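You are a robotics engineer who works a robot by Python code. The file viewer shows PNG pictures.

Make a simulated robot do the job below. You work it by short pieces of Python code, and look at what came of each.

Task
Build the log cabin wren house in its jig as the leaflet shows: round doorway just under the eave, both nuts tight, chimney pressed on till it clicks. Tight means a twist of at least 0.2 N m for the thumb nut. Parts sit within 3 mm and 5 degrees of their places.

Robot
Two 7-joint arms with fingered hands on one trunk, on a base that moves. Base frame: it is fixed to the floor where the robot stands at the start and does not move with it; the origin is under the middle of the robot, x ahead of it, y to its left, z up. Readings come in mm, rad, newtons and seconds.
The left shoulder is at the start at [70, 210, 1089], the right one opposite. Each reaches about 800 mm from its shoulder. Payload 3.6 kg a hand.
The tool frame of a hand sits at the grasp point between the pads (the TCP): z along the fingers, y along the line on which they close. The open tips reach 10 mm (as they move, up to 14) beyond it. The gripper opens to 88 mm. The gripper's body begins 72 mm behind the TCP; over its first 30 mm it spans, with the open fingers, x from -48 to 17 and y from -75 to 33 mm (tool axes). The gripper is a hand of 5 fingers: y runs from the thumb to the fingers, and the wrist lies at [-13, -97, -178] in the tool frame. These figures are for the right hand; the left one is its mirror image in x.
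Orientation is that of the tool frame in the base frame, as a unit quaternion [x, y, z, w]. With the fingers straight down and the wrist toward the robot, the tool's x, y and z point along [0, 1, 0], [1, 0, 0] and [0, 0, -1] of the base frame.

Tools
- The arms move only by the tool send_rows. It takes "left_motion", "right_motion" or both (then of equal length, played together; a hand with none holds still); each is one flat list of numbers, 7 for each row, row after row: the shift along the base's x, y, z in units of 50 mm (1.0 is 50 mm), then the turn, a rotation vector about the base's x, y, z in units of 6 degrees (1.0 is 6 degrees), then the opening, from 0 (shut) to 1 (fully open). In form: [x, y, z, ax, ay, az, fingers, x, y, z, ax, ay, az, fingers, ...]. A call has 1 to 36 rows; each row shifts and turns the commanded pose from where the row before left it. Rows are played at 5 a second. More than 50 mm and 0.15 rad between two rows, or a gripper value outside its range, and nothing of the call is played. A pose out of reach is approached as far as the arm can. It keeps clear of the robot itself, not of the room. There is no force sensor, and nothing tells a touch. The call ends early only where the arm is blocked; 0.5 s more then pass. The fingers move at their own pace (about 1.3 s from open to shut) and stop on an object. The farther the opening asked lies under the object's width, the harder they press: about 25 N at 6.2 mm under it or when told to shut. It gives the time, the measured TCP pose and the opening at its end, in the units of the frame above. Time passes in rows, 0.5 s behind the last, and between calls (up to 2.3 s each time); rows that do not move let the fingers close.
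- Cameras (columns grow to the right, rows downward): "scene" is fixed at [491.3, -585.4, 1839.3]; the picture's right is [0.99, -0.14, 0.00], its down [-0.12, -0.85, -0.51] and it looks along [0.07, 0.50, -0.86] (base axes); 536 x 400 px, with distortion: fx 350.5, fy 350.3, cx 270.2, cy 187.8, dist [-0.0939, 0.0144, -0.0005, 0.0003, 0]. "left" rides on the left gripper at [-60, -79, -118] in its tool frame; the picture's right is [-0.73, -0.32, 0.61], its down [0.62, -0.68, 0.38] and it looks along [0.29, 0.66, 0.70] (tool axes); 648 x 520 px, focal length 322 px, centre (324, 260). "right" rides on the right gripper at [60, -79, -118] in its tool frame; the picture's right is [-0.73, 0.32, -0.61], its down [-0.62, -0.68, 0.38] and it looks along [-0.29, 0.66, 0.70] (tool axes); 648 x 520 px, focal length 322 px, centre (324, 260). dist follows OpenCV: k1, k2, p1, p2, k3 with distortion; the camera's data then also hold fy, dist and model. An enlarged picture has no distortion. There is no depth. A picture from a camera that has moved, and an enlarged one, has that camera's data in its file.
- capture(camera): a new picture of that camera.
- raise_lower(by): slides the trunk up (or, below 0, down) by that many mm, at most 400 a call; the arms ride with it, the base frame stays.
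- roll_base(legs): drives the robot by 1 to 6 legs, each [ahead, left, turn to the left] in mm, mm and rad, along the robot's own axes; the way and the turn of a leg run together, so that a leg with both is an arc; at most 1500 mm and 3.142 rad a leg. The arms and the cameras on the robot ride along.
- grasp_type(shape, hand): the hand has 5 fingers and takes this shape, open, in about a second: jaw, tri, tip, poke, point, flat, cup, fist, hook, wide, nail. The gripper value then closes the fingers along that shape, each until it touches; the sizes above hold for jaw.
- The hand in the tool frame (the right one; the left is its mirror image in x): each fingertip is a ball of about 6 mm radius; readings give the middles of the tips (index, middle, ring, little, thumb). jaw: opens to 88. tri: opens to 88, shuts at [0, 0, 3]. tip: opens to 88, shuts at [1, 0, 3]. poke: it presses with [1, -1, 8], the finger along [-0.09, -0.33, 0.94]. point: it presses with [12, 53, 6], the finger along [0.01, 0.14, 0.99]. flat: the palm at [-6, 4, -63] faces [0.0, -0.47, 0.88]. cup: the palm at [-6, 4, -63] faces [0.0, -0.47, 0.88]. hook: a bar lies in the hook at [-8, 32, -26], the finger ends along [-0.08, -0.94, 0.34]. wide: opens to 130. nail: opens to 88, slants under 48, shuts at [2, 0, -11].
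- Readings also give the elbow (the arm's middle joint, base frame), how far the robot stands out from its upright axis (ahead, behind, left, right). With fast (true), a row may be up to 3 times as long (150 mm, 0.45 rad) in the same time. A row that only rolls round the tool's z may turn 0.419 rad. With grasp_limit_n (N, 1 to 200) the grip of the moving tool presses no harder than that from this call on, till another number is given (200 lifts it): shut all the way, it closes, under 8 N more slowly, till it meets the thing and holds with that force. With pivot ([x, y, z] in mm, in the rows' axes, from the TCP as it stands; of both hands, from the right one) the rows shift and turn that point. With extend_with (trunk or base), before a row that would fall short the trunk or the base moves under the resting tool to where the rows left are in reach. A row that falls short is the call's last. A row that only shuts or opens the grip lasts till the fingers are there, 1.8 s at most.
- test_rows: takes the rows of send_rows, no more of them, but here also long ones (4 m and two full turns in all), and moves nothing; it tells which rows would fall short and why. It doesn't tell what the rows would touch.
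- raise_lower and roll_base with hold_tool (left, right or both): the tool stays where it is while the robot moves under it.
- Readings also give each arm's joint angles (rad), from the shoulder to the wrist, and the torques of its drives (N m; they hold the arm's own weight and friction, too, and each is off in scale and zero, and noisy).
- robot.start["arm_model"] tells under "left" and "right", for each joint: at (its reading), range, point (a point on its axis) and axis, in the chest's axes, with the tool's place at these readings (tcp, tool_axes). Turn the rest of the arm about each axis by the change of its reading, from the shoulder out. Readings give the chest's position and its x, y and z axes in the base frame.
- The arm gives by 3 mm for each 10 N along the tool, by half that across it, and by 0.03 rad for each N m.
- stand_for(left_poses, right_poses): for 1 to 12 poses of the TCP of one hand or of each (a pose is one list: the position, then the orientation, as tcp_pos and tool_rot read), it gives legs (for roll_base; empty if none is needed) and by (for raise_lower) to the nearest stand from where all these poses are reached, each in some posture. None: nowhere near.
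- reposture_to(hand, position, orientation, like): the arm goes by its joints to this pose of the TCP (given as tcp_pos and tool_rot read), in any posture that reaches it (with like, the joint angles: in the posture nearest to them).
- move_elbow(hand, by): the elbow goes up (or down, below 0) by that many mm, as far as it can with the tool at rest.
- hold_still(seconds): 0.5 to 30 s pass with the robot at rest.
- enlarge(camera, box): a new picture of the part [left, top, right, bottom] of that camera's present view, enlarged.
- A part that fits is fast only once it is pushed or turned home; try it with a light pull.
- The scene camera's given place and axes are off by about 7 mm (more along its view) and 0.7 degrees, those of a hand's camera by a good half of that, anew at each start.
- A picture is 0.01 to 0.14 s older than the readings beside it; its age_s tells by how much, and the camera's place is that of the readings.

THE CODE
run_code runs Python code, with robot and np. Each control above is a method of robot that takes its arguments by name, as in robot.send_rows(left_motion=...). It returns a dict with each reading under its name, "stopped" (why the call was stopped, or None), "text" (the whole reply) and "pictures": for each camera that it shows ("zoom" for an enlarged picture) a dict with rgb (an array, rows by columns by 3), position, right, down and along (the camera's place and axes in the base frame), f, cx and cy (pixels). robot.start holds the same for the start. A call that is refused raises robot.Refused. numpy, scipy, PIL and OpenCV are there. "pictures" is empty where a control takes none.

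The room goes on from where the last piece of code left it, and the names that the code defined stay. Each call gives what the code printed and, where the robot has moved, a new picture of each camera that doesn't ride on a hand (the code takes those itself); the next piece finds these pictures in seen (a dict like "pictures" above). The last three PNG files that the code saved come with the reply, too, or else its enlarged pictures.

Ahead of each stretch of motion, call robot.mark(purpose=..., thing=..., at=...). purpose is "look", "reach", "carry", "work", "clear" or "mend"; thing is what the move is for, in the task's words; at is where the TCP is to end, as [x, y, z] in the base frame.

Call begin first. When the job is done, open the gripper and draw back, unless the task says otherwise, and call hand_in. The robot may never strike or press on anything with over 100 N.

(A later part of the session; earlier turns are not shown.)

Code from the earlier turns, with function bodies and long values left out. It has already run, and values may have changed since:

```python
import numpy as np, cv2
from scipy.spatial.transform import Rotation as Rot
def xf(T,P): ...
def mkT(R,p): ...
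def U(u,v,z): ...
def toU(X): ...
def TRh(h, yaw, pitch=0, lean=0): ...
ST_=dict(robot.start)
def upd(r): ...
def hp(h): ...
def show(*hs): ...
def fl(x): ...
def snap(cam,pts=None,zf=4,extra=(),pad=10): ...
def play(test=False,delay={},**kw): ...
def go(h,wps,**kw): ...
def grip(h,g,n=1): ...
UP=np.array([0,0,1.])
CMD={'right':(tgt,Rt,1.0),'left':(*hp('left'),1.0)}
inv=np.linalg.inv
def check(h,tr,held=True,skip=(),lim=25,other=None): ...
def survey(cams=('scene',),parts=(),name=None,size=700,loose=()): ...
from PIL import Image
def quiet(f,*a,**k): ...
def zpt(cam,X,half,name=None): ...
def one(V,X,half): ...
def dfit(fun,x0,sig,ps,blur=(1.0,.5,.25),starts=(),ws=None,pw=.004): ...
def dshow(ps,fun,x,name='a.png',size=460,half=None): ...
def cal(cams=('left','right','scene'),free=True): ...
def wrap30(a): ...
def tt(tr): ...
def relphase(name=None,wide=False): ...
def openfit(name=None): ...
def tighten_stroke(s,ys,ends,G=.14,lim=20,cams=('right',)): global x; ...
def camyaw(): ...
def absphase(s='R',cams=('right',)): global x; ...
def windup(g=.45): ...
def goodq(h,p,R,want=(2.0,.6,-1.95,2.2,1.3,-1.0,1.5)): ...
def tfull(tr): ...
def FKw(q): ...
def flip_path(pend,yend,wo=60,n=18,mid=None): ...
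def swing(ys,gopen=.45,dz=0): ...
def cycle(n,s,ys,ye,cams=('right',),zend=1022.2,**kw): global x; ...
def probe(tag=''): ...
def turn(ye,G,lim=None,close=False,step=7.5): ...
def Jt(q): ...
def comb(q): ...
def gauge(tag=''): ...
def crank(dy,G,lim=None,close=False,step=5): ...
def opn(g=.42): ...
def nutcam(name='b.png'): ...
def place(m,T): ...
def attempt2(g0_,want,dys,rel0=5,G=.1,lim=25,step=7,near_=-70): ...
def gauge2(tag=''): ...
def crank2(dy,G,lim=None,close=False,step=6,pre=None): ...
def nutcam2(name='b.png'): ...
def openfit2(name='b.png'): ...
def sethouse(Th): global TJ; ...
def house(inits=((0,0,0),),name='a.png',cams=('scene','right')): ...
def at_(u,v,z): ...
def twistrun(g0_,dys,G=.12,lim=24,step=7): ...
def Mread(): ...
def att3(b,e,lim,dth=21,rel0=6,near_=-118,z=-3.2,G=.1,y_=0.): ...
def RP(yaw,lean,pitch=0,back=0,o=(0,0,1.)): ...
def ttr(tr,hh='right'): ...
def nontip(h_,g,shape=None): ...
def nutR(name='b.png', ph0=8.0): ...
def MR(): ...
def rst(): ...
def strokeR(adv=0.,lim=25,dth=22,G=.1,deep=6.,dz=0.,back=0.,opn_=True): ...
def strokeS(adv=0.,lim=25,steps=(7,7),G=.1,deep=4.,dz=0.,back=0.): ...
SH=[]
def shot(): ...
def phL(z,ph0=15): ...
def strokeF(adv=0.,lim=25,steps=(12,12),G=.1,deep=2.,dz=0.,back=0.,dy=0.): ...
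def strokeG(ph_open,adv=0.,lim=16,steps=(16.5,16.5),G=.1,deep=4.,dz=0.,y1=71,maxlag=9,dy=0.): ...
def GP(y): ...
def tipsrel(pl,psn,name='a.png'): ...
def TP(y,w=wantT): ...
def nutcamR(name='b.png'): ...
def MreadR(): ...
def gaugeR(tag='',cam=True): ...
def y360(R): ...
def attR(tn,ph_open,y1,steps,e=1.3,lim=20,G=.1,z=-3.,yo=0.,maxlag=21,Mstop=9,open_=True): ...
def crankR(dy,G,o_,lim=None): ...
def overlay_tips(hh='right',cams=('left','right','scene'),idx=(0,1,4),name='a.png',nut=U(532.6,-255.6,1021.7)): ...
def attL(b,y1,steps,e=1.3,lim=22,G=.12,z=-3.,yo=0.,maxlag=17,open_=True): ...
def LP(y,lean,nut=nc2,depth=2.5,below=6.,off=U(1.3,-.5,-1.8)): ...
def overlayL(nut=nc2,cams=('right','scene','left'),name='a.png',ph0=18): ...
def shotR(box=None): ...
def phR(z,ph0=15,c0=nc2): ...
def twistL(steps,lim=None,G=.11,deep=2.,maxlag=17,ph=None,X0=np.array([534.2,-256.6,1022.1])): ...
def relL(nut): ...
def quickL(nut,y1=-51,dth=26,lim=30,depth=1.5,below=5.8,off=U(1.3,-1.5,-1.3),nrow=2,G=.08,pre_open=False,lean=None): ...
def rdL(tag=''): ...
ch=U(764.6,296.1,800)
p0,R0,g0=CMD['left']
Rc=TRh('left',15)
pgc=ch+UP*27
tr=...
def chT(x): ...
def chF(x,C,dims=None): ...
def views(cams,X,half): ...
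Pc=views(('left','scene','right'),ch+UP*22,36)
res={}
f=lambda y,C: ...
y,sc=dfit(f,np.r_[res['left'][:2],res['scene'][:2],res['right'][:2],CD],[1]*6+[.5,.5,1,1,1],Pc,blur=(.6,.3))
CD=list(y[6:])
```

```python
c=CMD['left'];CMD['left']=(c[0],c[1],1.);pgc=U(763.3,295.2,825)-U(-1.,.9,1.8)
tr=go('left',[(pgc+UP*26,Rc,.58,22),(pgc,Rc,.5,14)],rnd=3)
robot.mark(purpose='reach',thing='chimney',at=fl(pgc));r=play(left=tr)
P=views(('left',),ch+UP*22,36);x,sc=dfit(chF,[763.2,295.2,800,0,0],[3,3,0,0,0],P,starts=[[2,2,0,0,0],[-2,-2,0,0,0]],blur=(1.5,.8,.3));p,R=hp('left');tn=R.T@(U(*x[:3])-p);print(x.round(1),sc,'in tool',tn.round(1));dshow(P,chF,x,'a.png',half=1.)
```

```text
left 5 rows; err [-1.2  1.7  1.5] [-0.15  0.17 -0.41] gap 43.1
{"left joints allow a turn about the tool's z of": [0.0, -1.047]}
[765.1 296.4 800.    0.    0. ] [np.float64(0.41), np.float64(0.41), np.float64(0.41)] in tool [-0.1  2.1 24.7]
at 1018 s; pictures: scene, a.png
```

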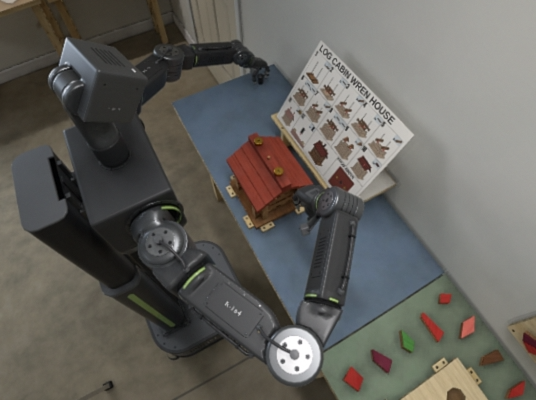

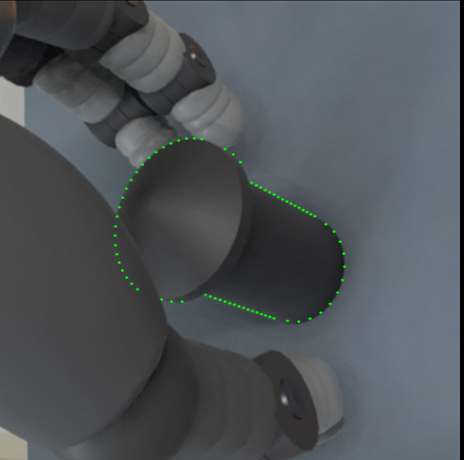

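```python
p0,R0,g0=CMD['left'];p1=p0+R0@[0,1.3,0]
robot.mark(purpose='reach',thing='chimney',at=fl(p1));r=play(left=[(p1,R0,.42),(p1,R0,.1)],grasp_limit_n=7.5);F=np.array(ST_['left_fingertips'])[[0,1,4]];print(F.tolist())
stud=U(534.6,-195.6,1006.3);Rs=TRh('left',0);ph_=stud+UP*(25+17)-U(-1.4,.8,1.8)
if 24<F[0,1]-F[2,1]<36:
    tr=go('left',[(p1+UP*45,R0,.1,20),(U(690,190,990),TRh('left',11),.1,45),(U(565,-50,1072),TRh('left',4),.1,45),(ph_+UP*22,Rs,.1,40),(ph_,Rs,.1,12)],rnd=22)
    for t in tr[-9:]:print(toU(t[0]).round(0))
    check('left',tr[3:],lim=40,skip=('chim',))
    t=ttr(tr+[(ph_-UP*24,Rs,.1)],'left');print(t)
    if t=='ok':robot.mark(purpose='carry',thing='chimney',at=fl(ph_-UP*17));r=play(left=tr,grasp_limit_n=18);show('left');print(np.array(ST_['left_fingertips'])[[0,1,4]].tolist())
Image.fromarray(np.hstack([np.array(zpt(c,stud+UP*25,hf).resize((600,480))) for c,hf in(('left',90),('scene',25),('right',60))])).save('a.png')
```

```text
left 2 rows; err [-1.7  1.6  1.5] [-0.24  0.09 -0.36] gap 17.3
{"left joints allow a turn about the tool's z of": [0.0, -1.047]}
[[-7.1, 13.1, 3.3], [6.0, 13.4, 2.6], [-0.4, -15.0, 2.1]]
[ 597.   12. 1051.]
[ 577.  -26. 1064.]
[ 562.  -65. 1071.]
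[ 554. -104. 1071.]
[ 547. -143. 1070.]
[ 540. -175. 1069.]
[ 537. -192. 1063.]
[ 536. -196. 1053.]
[ 536. -196. 1046.]
left clear: hand-roof 30@16[0,-19,3], hand-table 37@0[0,-19,3], hand-n1 38@12[0,-19,3]
ok
left 20 rows; err [-2.4 -0.3  2.5] [ 0.09  0.06 -0.38] gap 15.1
{"left joints allow a turn about the tool's z of": [1.047, -1.396]}
left [ 533.6 -196.7 1049. ] [-0.38  0.07  0.09] gap 15.1 q [ 2.24  0.29 -2.03  2.24  1.29 -1.2   1.99]
t 1024.7 base [ 119.2 -198.9] 0.37 chest z 1192.5
[[-7.2, 13.1, 3.3], [9.2, 13.2, 3.6], [-0.5, -12.7, 2.8]]
at 1025 s; pictures: scene, a.png
```

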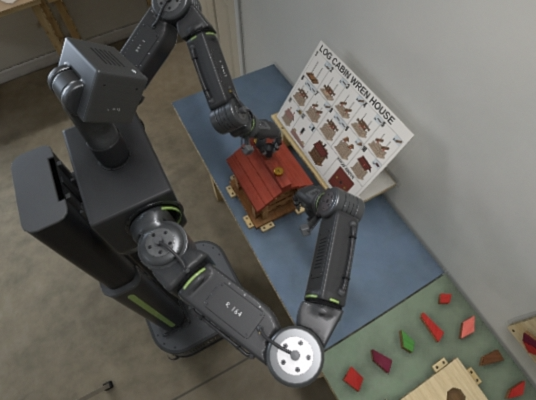

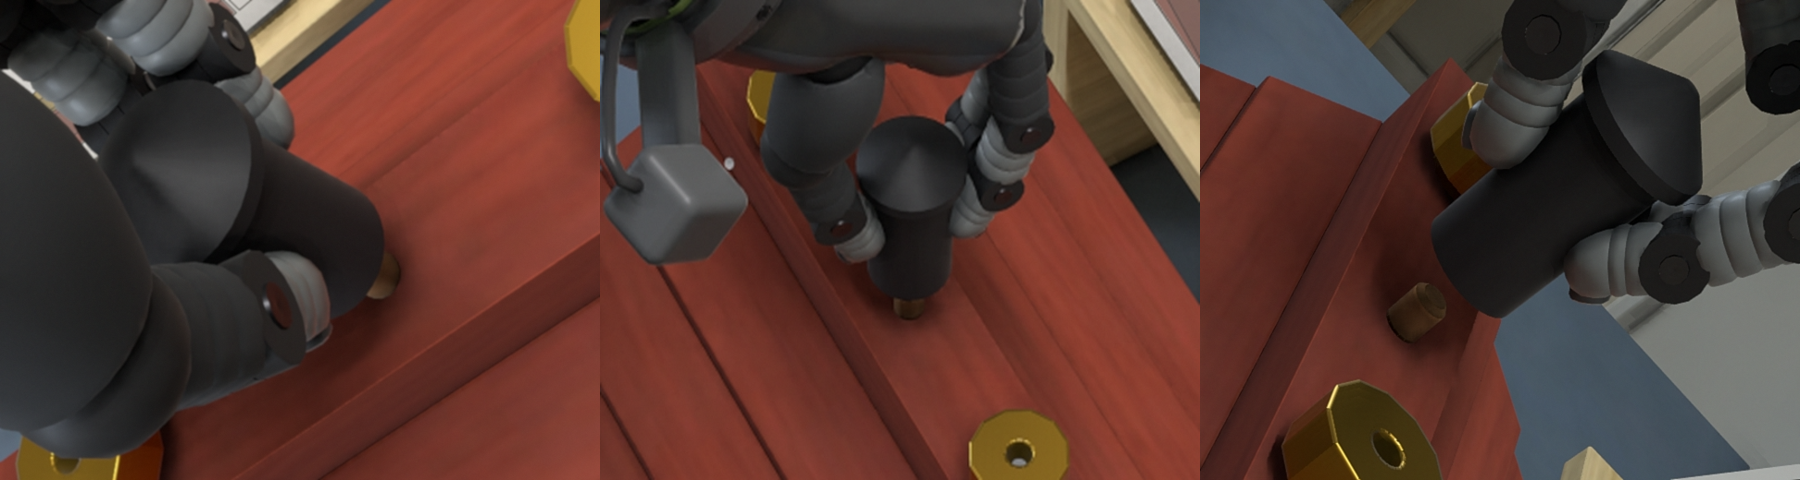

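```python
def stF(x,C):
    c=U(x[0],x[1],x[2]);d=(C-c)*[1,1,0];d/=np.linalg.norm(d);n=np.cross(UP,d);r,hh=x[3],x[4];Ed=[[c+n*r*s+UP*.5,c+n*r*s+UP*(hh-1.8)] for s in(1,-1)]
    P=[c+(d*np.cos(a)+n*np.sin(a))*r for a in np.radians(np.linspace(-80,80,9))];return np.array(Ed+[[P[i],P[i+1]] for i in range(8)])
def mchim(xc0,fit_stud=True,cams=('left','right','scene'),name='a.png'):
    global xs
    Vs,Bx=cal(cams);Pv=[one(V,U(*xc0[:3])+UP*14,40) for V in Vs]
    if fit_stud:
        Pz=[one(V,stud+UP*5,14) for V in Vs if V['cam']!='left'];xs,sc=dfit(stF,[534.6,-195.6,Bx['roof'][1][2,3],4.2,9],[1.5,1.5,.4,.5,0],Pz,starts=[[1,1,0,0,0],[-1,-1,0,0,0],[1,-1,0,0,0],[-1,1,0,0,0]],blur=(.8,.4,.2));print('stud',xs.round(2),sc,'roof origin',toU(Bx['roof'][1][:3,3]).round(2));dshow(Pz,stF,xs,'b.png',half=1.3)
    x,sc=dfit(chF,xc0,[2,2,2,.05,.05],Pv,starts=[[1.5,1.5,0,0,0],[-1.5,-1.5,0,0,0],[0,0,2,0,0],[0,0,-2,0,0]],blur=(1.5,.7,.3))
    print('chimney foot',x[:3].round(2),'tilt',np.degrees(x[3:]).round(1),sc,'foot-stud',(x[:3]-xs[:3]).round(2),'over roof %.2f'%(x[2]-Bx['roof'][1][2,3]));dshow(Pv,chF,x,name,half=.85);return x
xc=mchim(np.array([534.,-196.,1024.,0,0]))
```

```text
roof [ 1.8000e-01 -9.1000e-01  1.8925e+02] yaw 89.70 tilt -0.12 roll -0.02 [142, 165, 166] [[0.0, -0.3, 0.2], [0.5, -0.2, 0.3]]
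stud [ 534.94 -196.67 1006.78    3.98    9.  ] [np.float64(0.853), np.float64(0.853), np.float64(0.853), np.float64(0.853), np.float64(0.623)] roof origin [ 535.31 -196.17 1006.2 ]
chimney foot [ 534.86 -196.28 1024.36] tilt [0.2 1.4] [np.float64(1.187), np.float64(1.187), np.float64(1.187), np.float64(1.187), np.float64(1.186)] foot-stud [-0.08  0.38 17.57] over roof 18.16
at 1025 s; pictures: b.png, a.png
```

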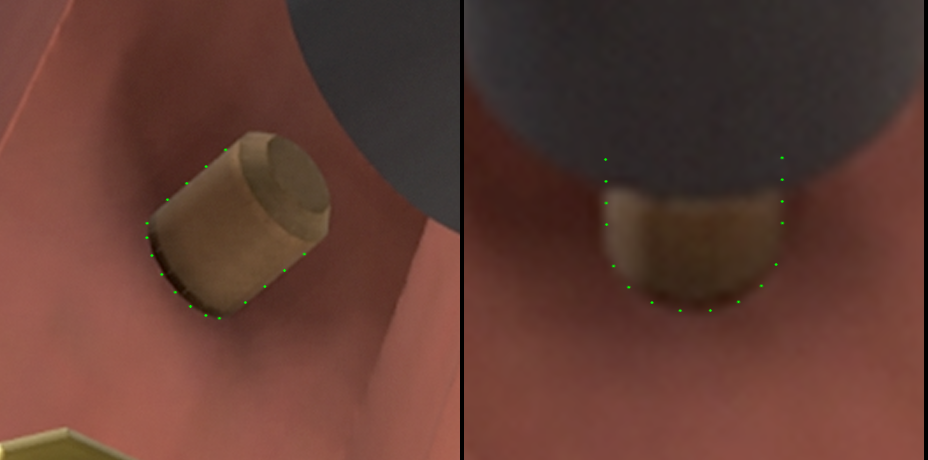

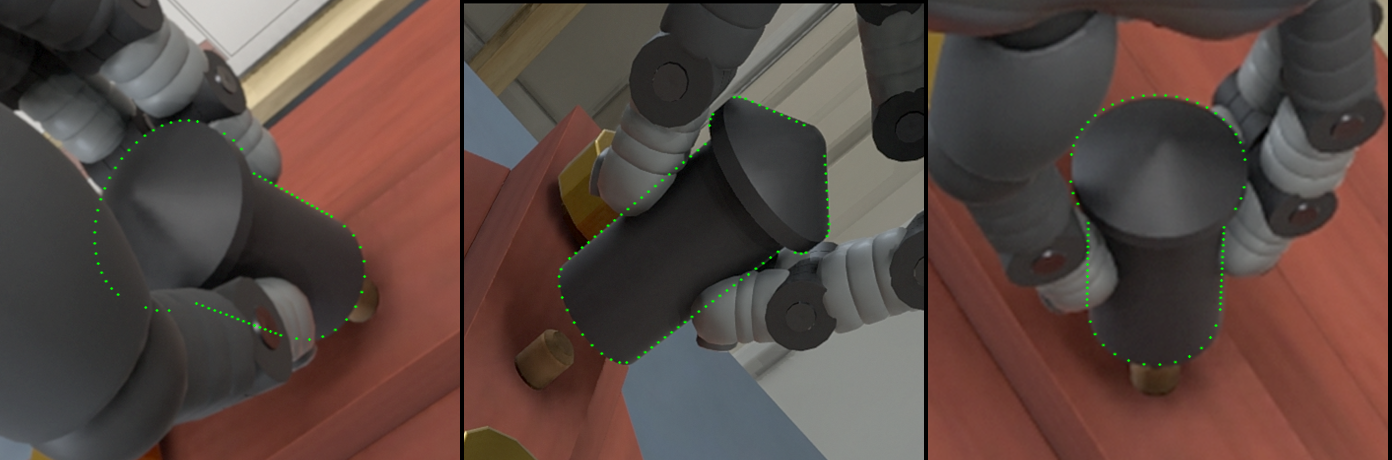

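```python
p0,R0,g0=CMD['left'];D=Rot.from_rotvec(-U(xc[3],xc[4],0)).as_matrix();ft=p0+(U(*xc[:3])-hp('left')[0]);p1=ft+D@(p0-ft)+U(.25,-.15,0);R1=D@R0
tr=[(p1-UP*d,R1,g0) for d in(4,7.5,10,12,13.5)]
robot.mark(purpose='carry',thing='chimney',at=fl(p1-UP*18));r=play(left=tr);print(ST_['left_joint torques'],np.array(ST_['left_fingertips'])[[0,1,4]].tolist())
xc=mchim(np.r_[535.1,-196.4,1011,0,0],fit_stud=False)
```

```text
left 5 rows; err [-0.4  0.8  1.3] [ 0.14 -0.02 -0.32] gap 13.1
{"left joints allow a turn about the tool's z of": [1.047, -1.571]}
[8.7, 1.94, 4.48, -2.63, -0.34, -0.12, 0.23] [[-6.6, 11.6, 2.7], [8.7, 12.2, 3.8], [1.1, -11.7, 1.5]]
  roof [ 1.4000e-01 -1.0200e+00  1.8918e+02] yaw 89.70 tilt -0.07 roll -0.06 [170, 158, 165] [[0.3, -0.5, -0.7], [0.5, -0.4, 0.4]]
chimney foot [ 534.18 -196.44 1010.76] tilt [-4.4  5.4] [np.float64(1.023), np.float64(1.022), np.float64(1.003), np.float64(1.003), np.float64(0.725)] foot-stud [-0.77  0.22  3.98] over roof 4.63
at 1026 s; pictures: scene, a.png
```

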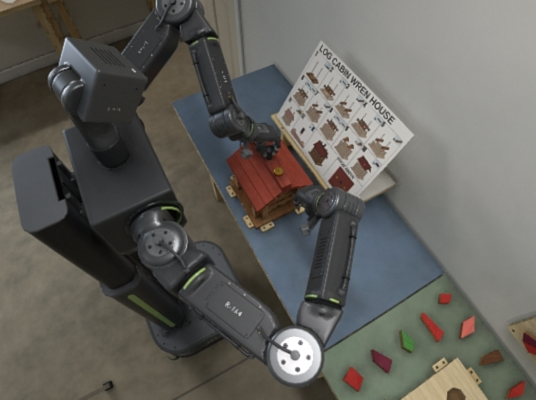

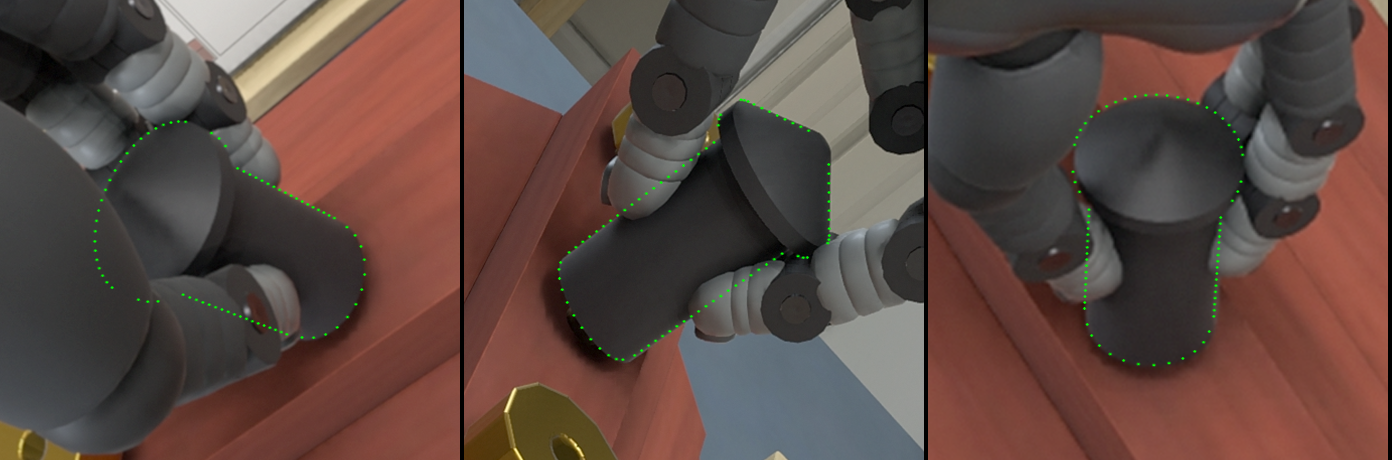

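```python
p0,R0,g0=CMD['left'];s_=U(-1.3,-1.7,0)
tr=[(p0+s_-UP*1,R0,g0),(p0+s_-UP*3.5,R0,g0),(p0+s_-UP*6,R0,g0)]
robot.mark(purpose='work',thing='chimney',at=fl(tr[-1][0]));r=play(left=tr);print(ST_['left_joint torques'],np.array(ST_['left_fingertips'])[[0,1,4]].tolist())
xc=mchim(np.r_[535.,-196.4,1007.5,0,0],fit_stud=False)
```

```text
left 3 rows; err [-0.4  0.8  2.7] [ 0.24 -0.37 -0.38] gap 13.2
{"left joints allow a turn about the tool's z of": [1.047, -1.571]}
[6.8, 0.09, 4.05, -1.28, 0.26, 0.64, 0.3] [[-6.6, 11.6, 2.7], [8.7, 12.2, 3.8], [-0.4, -11.1, 0.7]]
  roof [ 9.0000e-02 -1.0100e+00  1.8896e+02] yaw 89.70 tilt 0.04 roll -0.11 [169, 154, 166] [[-0.4, -1.0, -1.2], [0.4, -0.4, 0.5]]
chimney foot [ 534.71 -196.75 1006.31] tilt [-1.6  2.4] [np.float64(1.095), np.float64(1.095), np.float64(1.094), np.float64(1.094), np.float64(1.094)] foot-stud [-0.23 -0.09 -0.48] over roof 0.39
at 1027 s; pictures: scene, a.png
```

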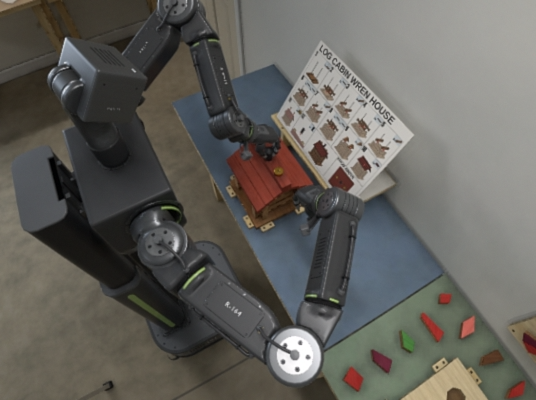

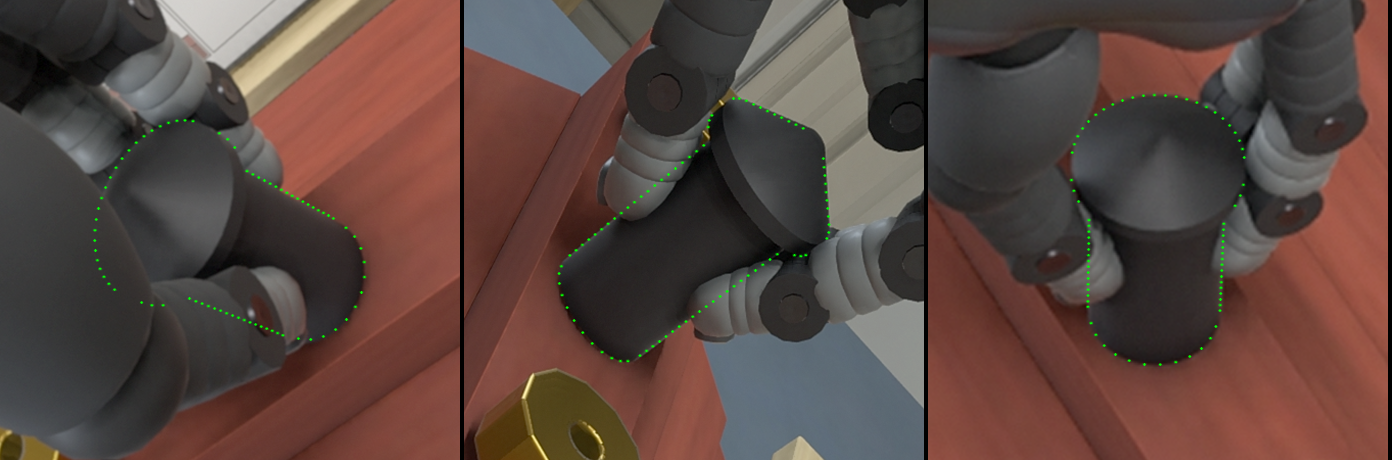

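```python
import inspect
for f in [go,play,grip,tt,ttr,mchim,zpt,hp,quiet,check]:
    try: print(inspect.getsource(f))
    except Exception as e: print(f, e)
print(CMD)
show()
```

```text
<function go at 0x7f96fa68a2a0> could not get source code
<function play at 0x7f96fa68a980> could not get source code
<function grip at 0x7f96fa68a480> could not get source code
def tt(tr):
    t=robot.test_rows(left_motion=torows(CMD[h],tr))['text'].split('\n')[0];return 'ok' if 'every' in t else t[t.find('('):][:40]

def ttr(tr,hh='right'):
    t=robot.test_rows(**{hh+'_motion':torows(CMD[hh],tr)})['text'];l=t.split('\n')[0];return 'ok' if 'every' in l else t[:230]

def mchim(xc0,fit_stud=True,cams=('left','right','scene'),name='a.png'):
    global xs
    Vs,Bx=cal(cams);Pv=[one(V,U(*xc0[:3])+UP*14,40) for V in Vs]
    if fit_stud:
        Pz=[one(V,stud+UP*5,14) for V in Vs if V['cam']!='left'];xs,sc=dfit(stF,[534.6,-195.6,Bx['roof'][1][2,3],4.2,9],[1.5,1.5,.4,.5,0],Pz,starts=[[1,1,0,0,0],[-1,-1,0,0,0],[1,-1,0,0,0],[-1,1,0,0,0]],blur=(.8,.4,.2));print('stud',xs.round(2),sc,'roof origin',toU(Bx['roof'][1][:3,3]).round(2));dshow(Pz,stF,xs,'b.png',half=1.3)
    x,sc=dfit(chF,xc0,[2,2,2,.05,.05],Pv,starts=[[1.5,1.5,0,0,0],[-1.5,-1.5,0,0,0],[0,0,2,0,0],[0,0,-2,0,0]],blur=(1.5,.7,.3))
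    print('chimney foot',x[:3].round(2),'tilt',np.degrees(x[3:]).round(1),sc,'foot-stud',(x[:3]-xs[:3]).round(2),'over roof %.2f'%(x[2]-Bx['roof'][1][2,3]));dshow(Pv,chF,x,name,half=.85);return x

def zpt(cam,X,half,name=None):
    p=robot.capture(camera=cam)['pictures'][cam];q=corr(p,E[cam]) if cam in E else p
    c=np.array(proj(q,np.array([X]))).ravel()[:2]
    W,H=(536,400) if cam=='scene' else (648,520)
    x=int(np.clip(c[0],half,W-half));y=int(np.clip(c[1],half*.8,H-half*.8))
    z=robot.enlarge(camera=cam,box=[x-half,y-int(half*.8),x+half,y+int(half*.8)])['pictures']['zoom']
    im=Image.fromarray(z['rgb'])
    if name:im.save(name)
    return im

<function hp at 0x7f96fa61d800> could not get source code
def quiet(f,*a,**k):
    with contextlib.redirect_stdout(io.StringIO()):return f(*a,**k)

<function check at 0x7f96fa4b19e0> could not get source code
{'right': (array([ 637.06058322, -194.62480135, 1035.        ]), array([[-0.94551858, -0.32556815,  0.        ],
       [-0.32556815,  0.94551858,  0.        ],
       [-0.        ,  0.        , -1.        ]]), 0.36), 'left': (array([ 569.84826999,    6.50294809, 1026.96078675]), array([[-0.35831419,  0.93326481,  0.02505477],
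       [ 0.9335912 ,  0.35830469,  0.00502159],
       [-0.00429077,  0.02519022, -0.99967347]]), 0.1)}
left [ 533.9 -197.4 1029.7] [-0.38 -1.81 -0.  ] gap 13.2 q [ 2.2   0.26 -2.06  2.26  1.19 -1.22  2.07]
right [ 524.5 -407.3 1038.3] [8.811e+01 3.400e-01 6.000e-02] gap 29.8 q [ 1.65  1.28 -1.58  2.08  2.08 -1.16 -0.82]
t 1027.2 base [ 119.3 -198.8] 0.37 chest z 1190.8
at 1027 s; pictures: none, as the robot has not moved
```

```python
xc=mchim(np.r_[535,-196.5,1006.5,0,0],fit_stud=False)
print(toU(CMD['left'][0]))
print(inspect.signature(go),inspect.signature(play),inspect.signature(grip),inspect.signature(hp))
print(hp('left'))
zpt('right',U(535,-196.5,1020),70,'b.png')
zpt('left',U(535,-196.5,1020),110,'c.png')
```

```text
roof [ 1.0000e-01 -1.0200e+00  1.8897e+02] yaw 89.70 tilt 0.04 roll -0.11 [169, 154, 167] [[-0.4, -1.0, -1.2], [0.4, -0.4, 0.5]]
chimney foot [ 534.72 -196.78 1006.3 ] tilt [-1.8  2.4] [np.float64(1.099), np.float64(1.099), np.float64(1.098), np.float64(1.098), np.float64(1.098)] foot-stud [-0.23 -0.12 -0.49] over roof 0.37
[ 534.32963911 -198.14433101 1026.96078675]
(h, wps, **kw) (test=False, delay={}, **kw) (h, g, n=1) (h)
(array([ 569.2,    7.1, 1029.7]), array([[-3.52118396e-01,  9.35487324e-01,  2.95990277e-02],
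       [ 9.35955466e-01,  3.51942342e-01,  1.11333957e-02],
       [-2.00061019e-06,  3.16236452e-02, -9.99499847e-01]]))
at 1027 s; pictures: a.png, b.png, c.png
```

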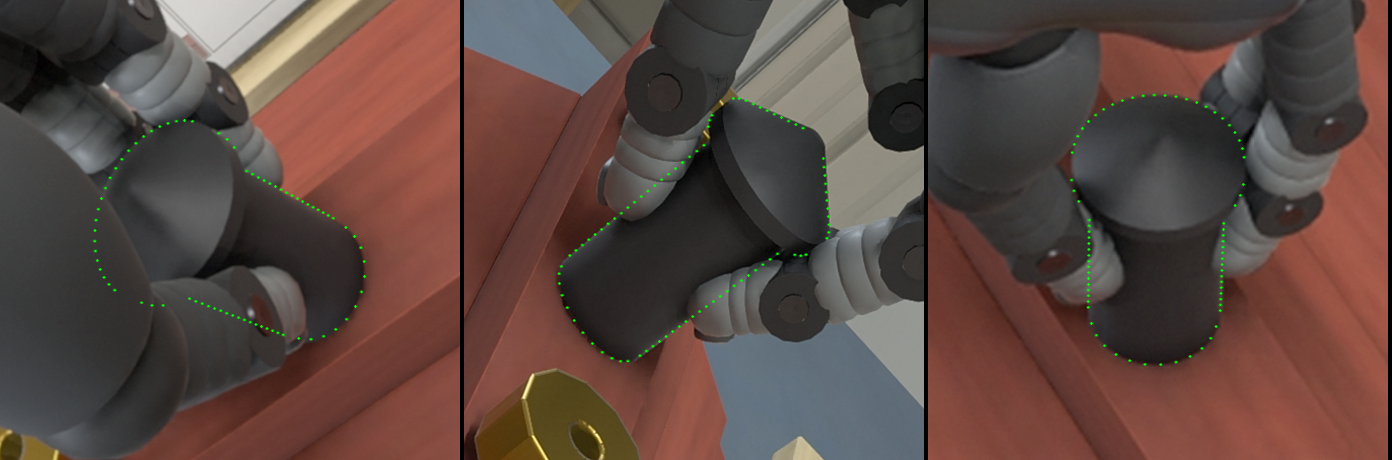

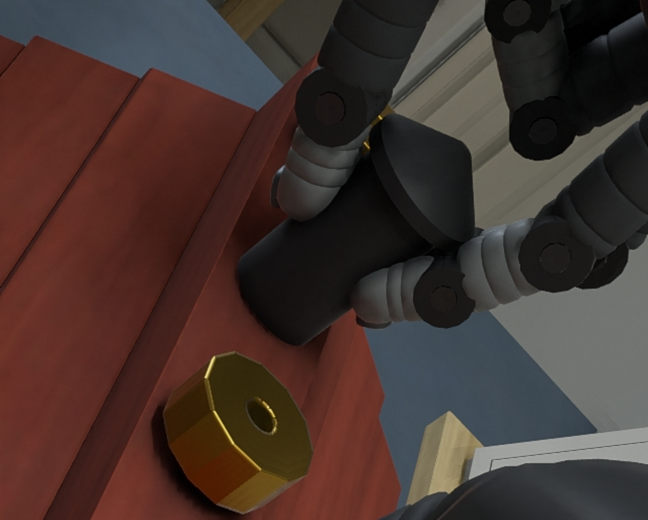

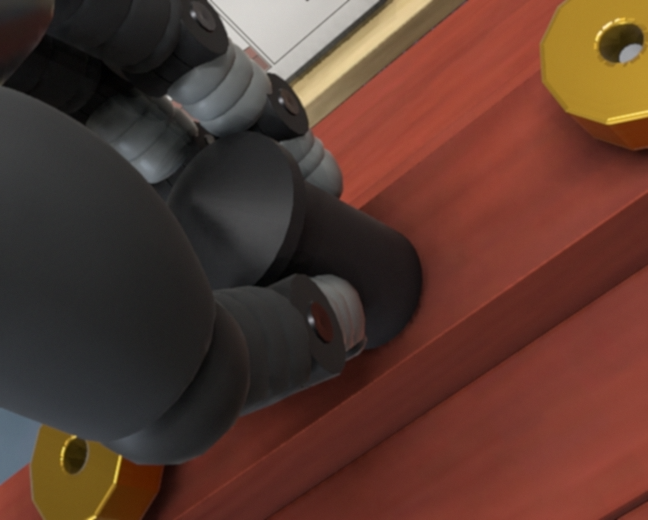

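```python
import dis
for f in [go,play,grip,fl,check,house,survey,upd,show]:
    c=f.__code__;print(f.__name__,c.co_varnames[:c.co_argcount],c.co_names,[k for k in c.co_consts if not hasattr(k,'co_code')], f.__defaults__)
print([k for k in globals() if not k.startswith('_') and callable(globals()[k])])
Image.new('RGB',(8,8)).save('a.png')
```

```text
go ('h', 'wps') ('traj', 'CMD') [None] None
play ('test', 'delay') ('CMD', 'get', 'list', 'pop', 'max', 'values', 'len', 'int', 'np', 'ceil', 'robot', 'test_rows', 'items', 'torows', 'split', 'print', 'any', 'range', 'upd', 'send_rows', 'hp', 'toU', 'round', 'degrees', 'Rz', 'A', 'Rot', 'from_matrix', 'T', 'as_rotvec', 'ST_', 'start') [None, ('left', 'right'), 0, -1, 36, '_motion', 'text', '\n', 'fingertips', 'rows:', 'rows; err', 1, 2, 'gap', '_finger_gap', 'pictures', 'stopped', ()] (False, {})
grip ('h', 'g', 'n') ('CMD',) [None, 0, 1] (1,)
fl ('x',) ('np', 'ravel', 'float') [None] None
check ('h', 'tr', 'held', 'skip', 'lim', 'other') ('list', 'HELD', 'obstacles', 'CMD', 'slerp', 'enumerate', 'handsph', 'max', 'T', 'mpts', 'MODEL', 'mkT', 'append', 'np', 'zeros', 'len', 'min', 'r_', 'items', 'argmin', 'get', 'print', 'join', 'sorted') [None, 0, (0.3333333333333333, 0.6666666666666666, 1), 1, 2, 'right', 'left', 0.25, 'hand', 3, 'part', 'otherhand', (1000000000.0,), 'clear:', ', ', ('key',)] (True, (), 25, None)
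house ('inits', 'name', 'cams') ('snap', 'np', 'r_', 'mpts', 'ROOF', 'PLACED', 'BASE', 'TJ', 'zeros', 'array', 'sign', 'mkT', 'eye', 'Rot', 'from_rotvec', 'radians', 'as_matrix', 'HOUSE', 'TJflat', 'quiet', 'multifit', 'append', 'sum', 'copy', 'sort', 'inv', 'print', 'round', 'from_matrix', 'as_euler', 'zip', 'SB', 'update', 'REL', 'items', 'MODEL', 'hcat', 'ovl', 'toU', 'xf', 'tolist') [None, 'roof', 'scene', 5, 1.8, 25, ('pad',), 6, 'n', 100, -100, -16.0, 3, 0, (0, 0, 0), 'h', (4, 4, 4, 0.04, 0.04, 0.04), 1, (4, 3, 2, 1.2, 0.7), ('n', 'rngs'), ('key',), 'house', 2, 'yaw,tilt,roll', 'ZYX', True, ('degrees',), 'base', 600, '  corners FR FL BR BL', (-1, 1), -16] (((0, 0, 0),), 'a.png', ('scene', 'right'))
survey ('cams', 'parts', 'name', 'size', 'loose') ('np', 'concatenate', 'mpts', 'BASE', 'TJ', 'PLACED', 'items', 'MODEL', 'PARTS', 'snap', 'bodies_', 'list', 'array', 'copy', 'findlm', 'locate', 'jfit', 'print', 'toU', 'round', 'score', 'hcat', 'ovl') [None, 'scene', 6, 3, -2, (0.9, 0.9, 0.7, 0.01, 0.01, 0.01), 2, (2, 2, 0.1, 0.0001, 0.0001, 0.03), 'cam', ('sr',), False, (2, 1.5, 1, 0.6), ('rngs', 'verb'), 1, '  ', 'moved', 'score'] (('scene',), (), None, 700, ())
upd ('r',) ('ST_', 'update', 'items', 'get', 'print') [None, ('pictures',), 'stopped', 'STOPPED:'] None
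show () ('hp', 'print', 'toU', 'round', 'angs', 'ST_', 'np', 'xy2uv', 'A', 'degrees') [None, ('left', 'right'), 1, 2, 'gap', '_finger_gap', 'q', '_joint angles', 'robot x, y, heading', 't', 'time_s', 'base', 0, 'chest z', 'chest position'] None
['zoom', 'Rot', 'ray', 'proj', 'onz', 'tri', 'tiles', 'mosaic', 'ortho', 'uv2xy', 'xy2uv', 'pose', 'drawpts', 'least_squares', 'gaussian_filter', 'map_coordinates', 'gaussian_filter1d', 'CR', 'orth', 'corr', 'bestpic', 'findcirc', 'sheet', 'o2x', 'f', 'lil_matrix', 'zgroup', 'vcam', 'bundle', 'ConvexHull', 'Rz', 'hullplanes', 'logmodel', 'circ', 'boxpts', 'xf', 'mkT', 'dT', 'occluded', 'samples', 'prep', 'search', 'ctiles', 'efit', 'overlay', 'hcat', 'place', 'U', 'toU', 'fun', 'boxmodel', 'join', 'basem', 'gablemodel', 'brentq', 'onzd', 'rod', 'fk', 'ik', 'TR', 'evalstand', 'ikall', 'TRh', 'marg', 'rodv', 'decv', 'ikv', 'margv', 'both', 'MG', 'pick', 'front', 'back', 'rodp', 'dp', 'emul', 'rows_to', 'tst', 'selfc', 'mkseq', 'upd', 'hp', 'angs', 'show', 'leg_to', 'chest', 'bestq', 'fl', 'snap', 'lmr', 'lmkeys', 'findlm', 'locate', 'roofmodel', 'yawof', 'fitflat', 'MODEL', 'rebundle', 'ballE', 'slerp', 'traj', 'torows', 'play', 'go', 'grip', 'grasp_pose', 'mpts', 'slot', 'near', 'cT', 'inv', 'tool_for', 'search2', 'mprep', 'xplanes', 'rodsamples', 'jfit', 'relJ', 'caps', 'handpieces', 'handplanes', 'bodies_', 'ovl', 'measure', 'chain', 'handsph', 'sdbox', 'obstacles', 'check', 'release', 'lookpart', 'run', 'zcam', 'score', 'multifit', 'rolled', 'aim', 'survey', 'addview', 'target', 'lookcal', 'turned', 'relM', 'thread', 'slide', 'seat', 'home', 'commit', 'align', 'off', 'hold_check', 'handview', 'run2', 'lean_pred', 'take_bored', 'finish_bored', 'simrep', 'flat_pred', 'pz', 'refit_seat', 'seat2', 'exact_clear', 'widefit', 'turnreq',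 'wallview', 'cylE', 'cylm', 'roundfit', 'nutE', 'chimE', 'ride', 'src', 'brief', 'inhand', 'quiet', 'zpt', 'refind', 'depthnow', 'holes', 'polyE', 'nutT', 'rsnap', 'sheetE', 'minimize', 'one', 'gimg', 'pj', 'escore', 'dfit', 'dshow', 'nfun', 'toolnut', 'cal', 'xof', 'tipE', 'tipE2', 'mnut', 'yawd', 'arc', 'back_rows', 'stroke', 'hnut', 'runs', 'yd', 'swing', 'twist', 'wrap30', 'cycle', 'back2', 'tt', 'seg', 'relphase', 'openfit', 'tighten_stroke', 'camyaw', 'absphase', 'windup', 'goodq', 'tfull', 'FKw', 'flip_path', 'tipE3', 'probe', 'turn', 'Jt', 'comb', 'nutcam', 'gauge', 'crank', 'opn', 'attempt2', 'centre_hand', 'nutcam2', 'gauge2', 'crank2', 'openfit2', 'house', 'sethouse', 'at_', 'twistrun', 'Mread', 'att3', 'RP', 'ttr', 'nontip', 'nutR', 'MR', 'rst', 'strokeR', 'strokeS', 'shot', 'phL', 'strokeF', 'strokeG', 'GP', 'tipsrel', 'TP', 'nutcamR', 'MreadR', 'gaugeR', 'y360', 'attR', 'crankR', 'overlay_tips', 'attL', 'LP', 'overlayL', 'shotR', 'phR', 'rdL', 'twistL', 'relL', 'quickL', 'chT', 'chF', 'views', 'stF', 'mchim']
at 1027 s; pictures: a.png
```

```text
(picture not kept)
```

```python
h='left'
p0,R0_,g0=CMD[h]
dU=lambda a,b,c: U(a,b,c)-U(0,0,0)
tr=[(p0+dU(-.4,-.35,-1.5),R0_,g0),(p0+dU(-.7,-.6,-3.5),R0_,g0),(p0+dU(-.7,-.6,-5.5),R0_,g0),(p0+dU(-.7,-.6,-7.5),R0_,g0),(p0+dU(-.7,-.6,-7.5),R0_,g0)]
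robot.mark(purpose='work',thing='chimney',at=fl(tr[-1][0]))
play(left=tr)
show();print('cmd',toU(CMD[h][0]))
xc=mchim(np.r_[535,-196.5,1006.3,0,0],fit_stud=False)
zpt('right',U(535,-196.5,1020),70,'b.png')
```

```text
left 5 rows; err [-0.8  2.5  8. ] [ 0.09 -0.75 -0.22] gap 13.3
{"left joints allow a turn about the tool's z of": [1.047, -1.571]}
left [ 532.8 -196.3 1027.5] [-0.22 -2.2  -0.16] gap 13.3 q [ 2.19  0.26 -2.07  2.26  1.18 -1.22  2.09]
right [ 523.2 -406.4 1038.6] [8.811e+01 3.400e-01 6.000e-02] gap 29.8 q [ 1.65  1.27 -1.58  2.08  2.08 -1.16 -0.82]
t 1028.3 base [ 119.3 -198.8] 0.37 chest z 1191.8
cmd [ 533.62963911 -198.74433101 1019.46078675]
  roof [ 8.0000e-02 -1.3200e+00  1.8923e+02] yaw 89.71 tilt 0.00 roll -0.09 [176, 151, 169] [[-0.5, -0.1, -0.6], [-0.6, -0.1, 1.0]]
chimney foot [ 534.93 -196.89 1006.54] tilt [-0.3 -0.1] [np.float64(1.172), np.float64(1.171), np.float64(1.171), np.float64(1.171), np.float64(1.17)] foot-stud [-0.01 -0.22 -0.24] over roof 0.36
at 1028 s; pictures: scene, a.png, b.png
```

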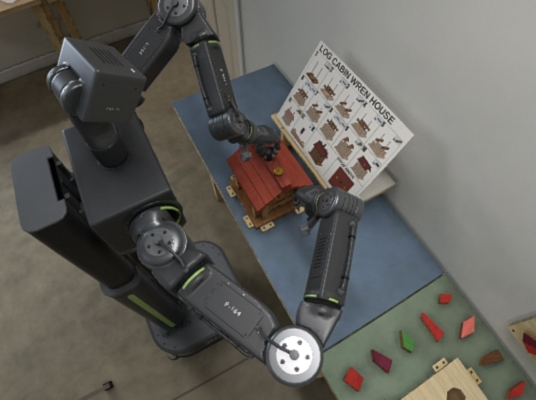

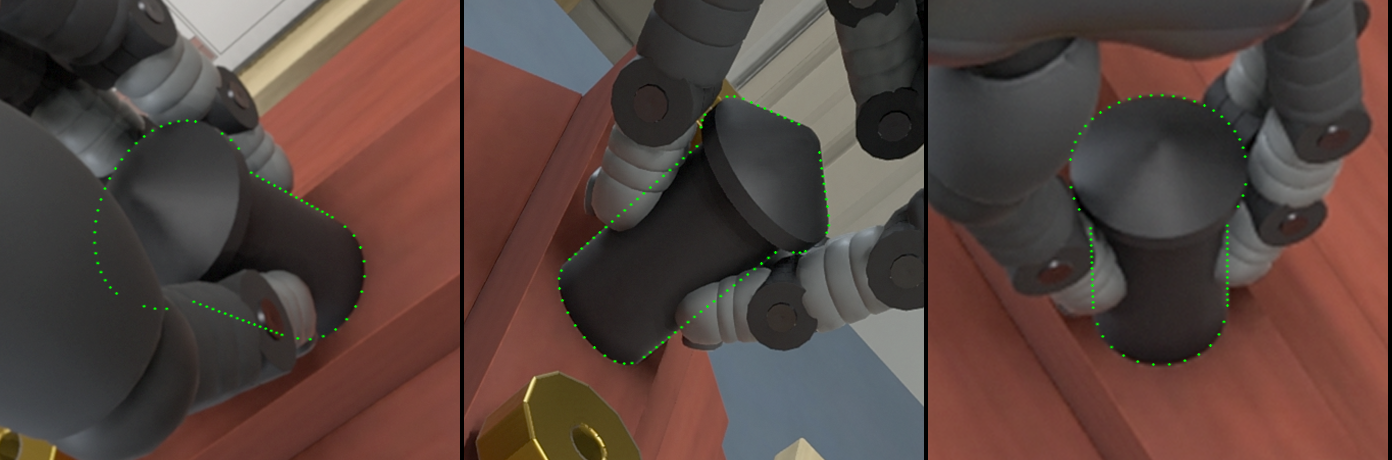

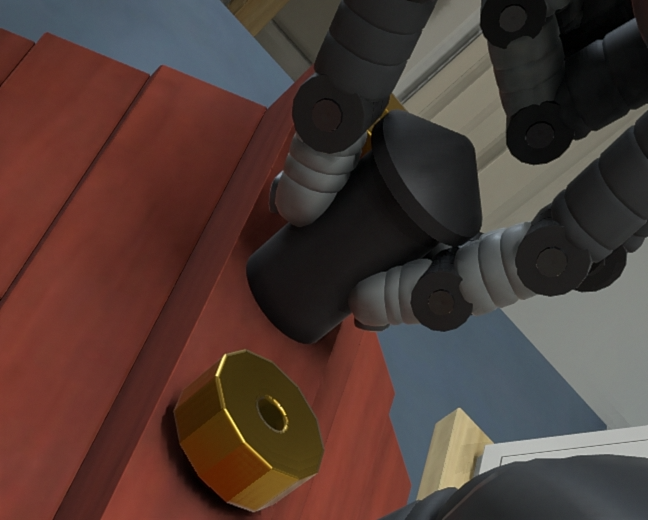

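```python
p0,R0_,g0=CMD[h]
tr=[(p0+dU(0,0,-2),R0_,g0),(p0+dU(0,0,-4),R0_,g0),(p0+dU(0,0,-4),R0_,g0)]
robot.mark(purpose='work',thing='chimney',at=fl(tr[-1][0]))
play(left=tr)
show();print('cmd',toU(CMD[h][0]))
xc=mchim(np.r_[535,-196.8,1006.3,0,0],fit_stud=False)
zpt('right',U(535,-196.5,1020),70,'b.png')
```

```text
left 3 rows; err [ 0.8  3.  11. ] [ 0.15 -0.85 -0.22] gap 14.2
{"left joints allow a turn about the tool's z of": [1.047, -1.571]}
left [ 534.5 -195.7 1026.5] [-0.22 -2.29 -0.09] gap 14.2 q [ 2.18  0.26 -2.07  2.26  1.17 -1.22  2.09]
right [ 522.9 -406.3 1038.8] [8.811e+01 3.400e-01 6.000e-02] gap 29.8 q [ 1.65  1.27 -1.58  2.08  2.08 -1.16 -0.82]
t 1028.9 base [ 119.2 -198.9] 0.37 chest z 1191.9
cmd [ 533.62963911 -198.74433101 1015.46078675]
  roof [ 3.000e-02 -1.270e+00  1.893e+02] yaw 89.74 tilt 0.02 roll -0.10 [173, 148, 162] [[0.4, 0.3, -0.2], [-0.4, 0.1, 0.8]]
chimney foot [ 534.84 -196.96 1006.54] tilt [-0.6  0.1] [np.float64(1.186), np.float64(1.186), np.float64(1.185), np.float64(1.184), np.float64(1.184)] foot-stud [-0.11 -0.29 -0.24] over roof 0.29
at 1029 s; pictures: scene, a.png, b.png
```

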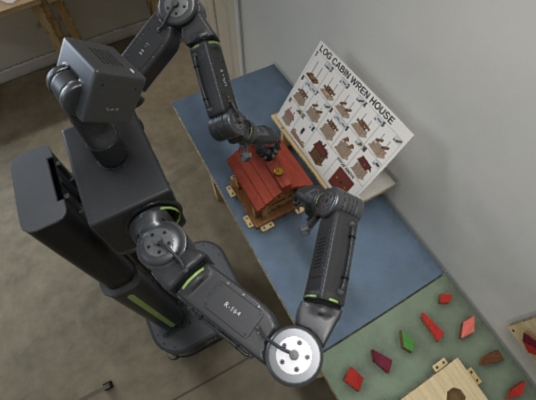

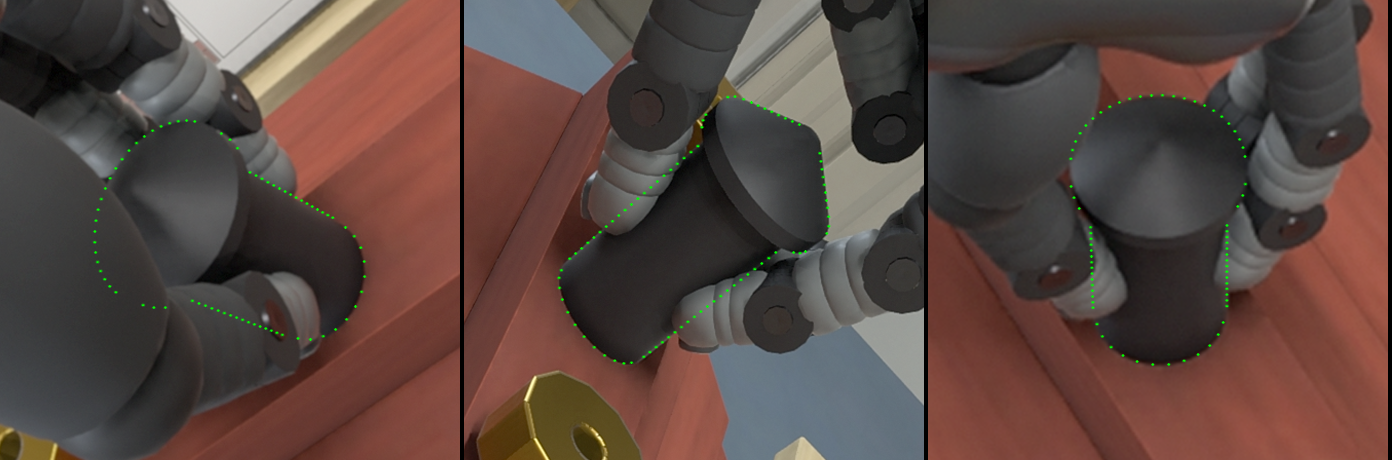

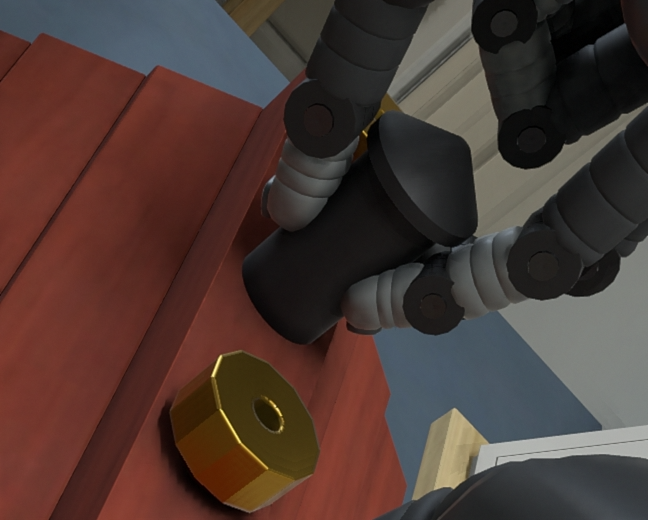

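```python
p0,R0_,g0=CMD[h]
tr=[(p0+dU(0.2,0.2,6),R0_,g0),(p0+dU(0.3,.4,11),R0_,g0),(p0+dU(0.3,.5,14),R0_,g0),(p0+dU(0.3,.5,14.8),R0_,g0)]
robot.mark(purpose='work',thing='chimney',at=fl(tr[-1][0]))
play(left=tr)
show();print('cmd',toU(CMD[h][0]))
xc=mchim(np.r_[535,-196.8,1006.8,0,0],fit_stud=False)
zpt('right',U(535,-196.5,1020),70,'b.png')
```

```text
left 4 rows; err [-0.7  1.2 -2.3] [ 0.21 -0.12 -0.22] gap 12.7
{"left joints allow a turn about the tool's z of": [1.047, -1.571]}
left [ 533.2 -197.1 1028. ] [-0.22 -1.56 -0.04] gap 12.7 q [ 2.2   0.26 -2.07  2.26  1.19 -1.21  2.08]
right [ 524.9 -408.3 1038.7] [8.811e+01 3.400e-01 6.000e-02] gap 29.8 q [ 1.65  1.28 -1.57  2.08  2.08 -1.16 -0.81]
t 1029.8 base [ 119.2 -198.9] 0.37 chest z 1189.8
cmd [ 533.92963911 -198.24433101 1030.26078675]
  roof [ 8.000e-02 -1.150e+00  1.891e+02] yaw 89.74 tilt -0.04 roll -0.12 [167, 148, 169] [[0.8, -1.0, -0.2], [-0.3, -1.1, 0.2]]
chimney foot [ 535.03 -196.61 1006.04] tilt [-0.9  0.2] [np.float64(1.157), np.float64(1.156), np.float64(1.156), np.float64(1.156), np.float64(1.151)] foot-stud [ 0.09  0.05 -0.75] over roof -0.02
at 1030 s; pictures: scene, a.png, b.png
```

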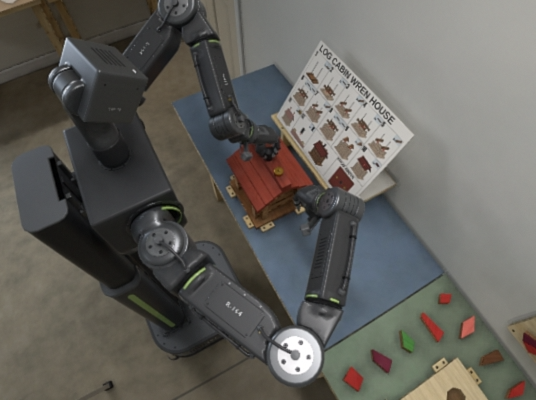

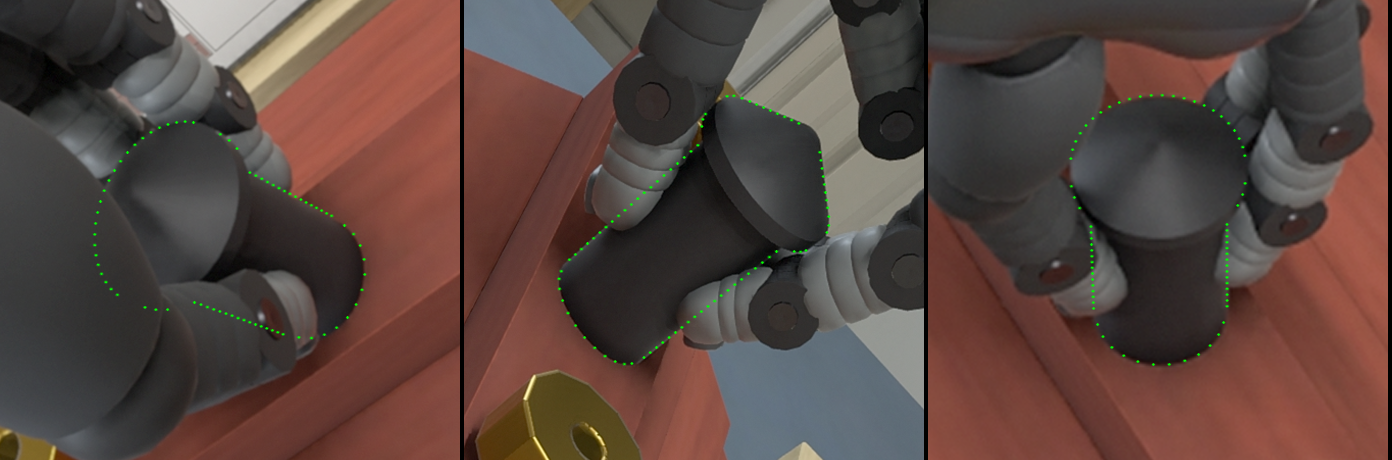

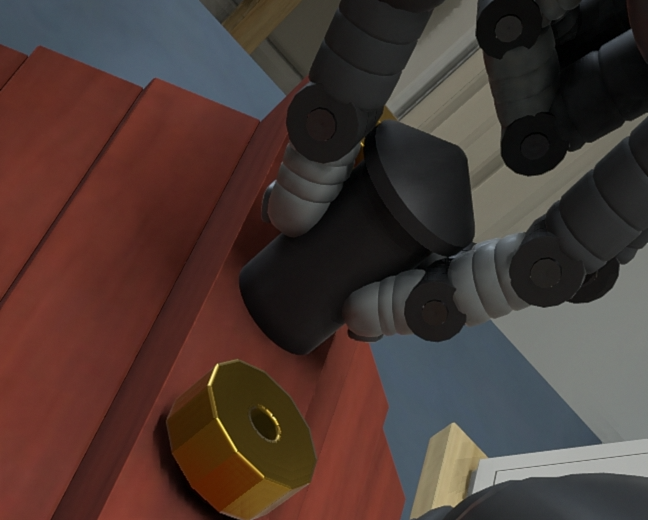

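```python
st0={k:v for k,v in ST_.items()}
print([k for k in ST_ if 'torq' in k])
pA=toU(hp('left')[0])
p0,R0_,g0=CMD[h]
robot.mark(purpose='clear',thing='chimney',at=fl(p0))
play(left=[(p0,R0_,0.62)])
show();print('cmd',toU(CMD[h][0]),'sprang',toU(hp('left')[0])-pA)
for k in ST_:
    if 'torq' in k: print(k,np.round(st0[k],2),np.round(ST_[k],2))
xc=mchim(np.r_[535,-196.8,1006.3,0,0],fit_stud=False)
zpt('right',U(535,-196.5,1020),70,'b.png')
```

```text
['left_joint torques', 'right_joint torques']
left 1 rows; err [-0.3  1.1  1.6] [ 0.15 -0.02 -0.48] gap 55.9
{"left joints allow a turn about the tool's z of": [1.047, -1.571]}
left [ 533.6 -197.1 1031.9] [-0.48 -1.46 -0.1 ] gap 55.9 q [ 2.21  0.26 -2.06  2.26  1.2  -1.21  2.07]
right [ 524.4 -408.3 1038.9] [8.811e+01 3.400e-01 6.000e-02] gap 29.8 q [ 1.65  1.27 -1.58  2.08  2.08 -1.16 -0.82]
t 1031.4 base [ 119.2 -198.9] 0.37 chest z 1190.7
cmd [ 533.92963911 -198.24433101 1030.26078675] sprang [ 0.40926897 -0.04998914  3.9       ]
left_joint torques [11.18  2.62  6.29 -3.3  -0.7  -0.02  0.28] [ 9.23  1.59  4.47 -2.93 -0.32 -0.21  0.22]
right_joint torques [ 9.62 -0.58  5.62  0.34  0.33  0.39  0.09] [ 9.12 -0.9   5.48  0.11  0.34  0.4   0.05]
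  roof [ 1.0000e-02 -1.4000e+00  1.8933e+02] yaw 89.75 tilt 0.04 roll -0.18 [161, 151, 167] [[0.3, 0.4, 0.5], [-1.1, 0.0, -0.3]]
chimney foot [ 534.8  -196.76 1006.36] tilt [-0.3  0.2] [np.float64(1.694), np.float64(1.694), np.float64(1.694), np.float64(1.694), np.float64(1.693)] foot-stud [-0.14 -0.1  -0.43] over roof 0.08
at 1031 s; pictures: scene, a.png, b.png
```

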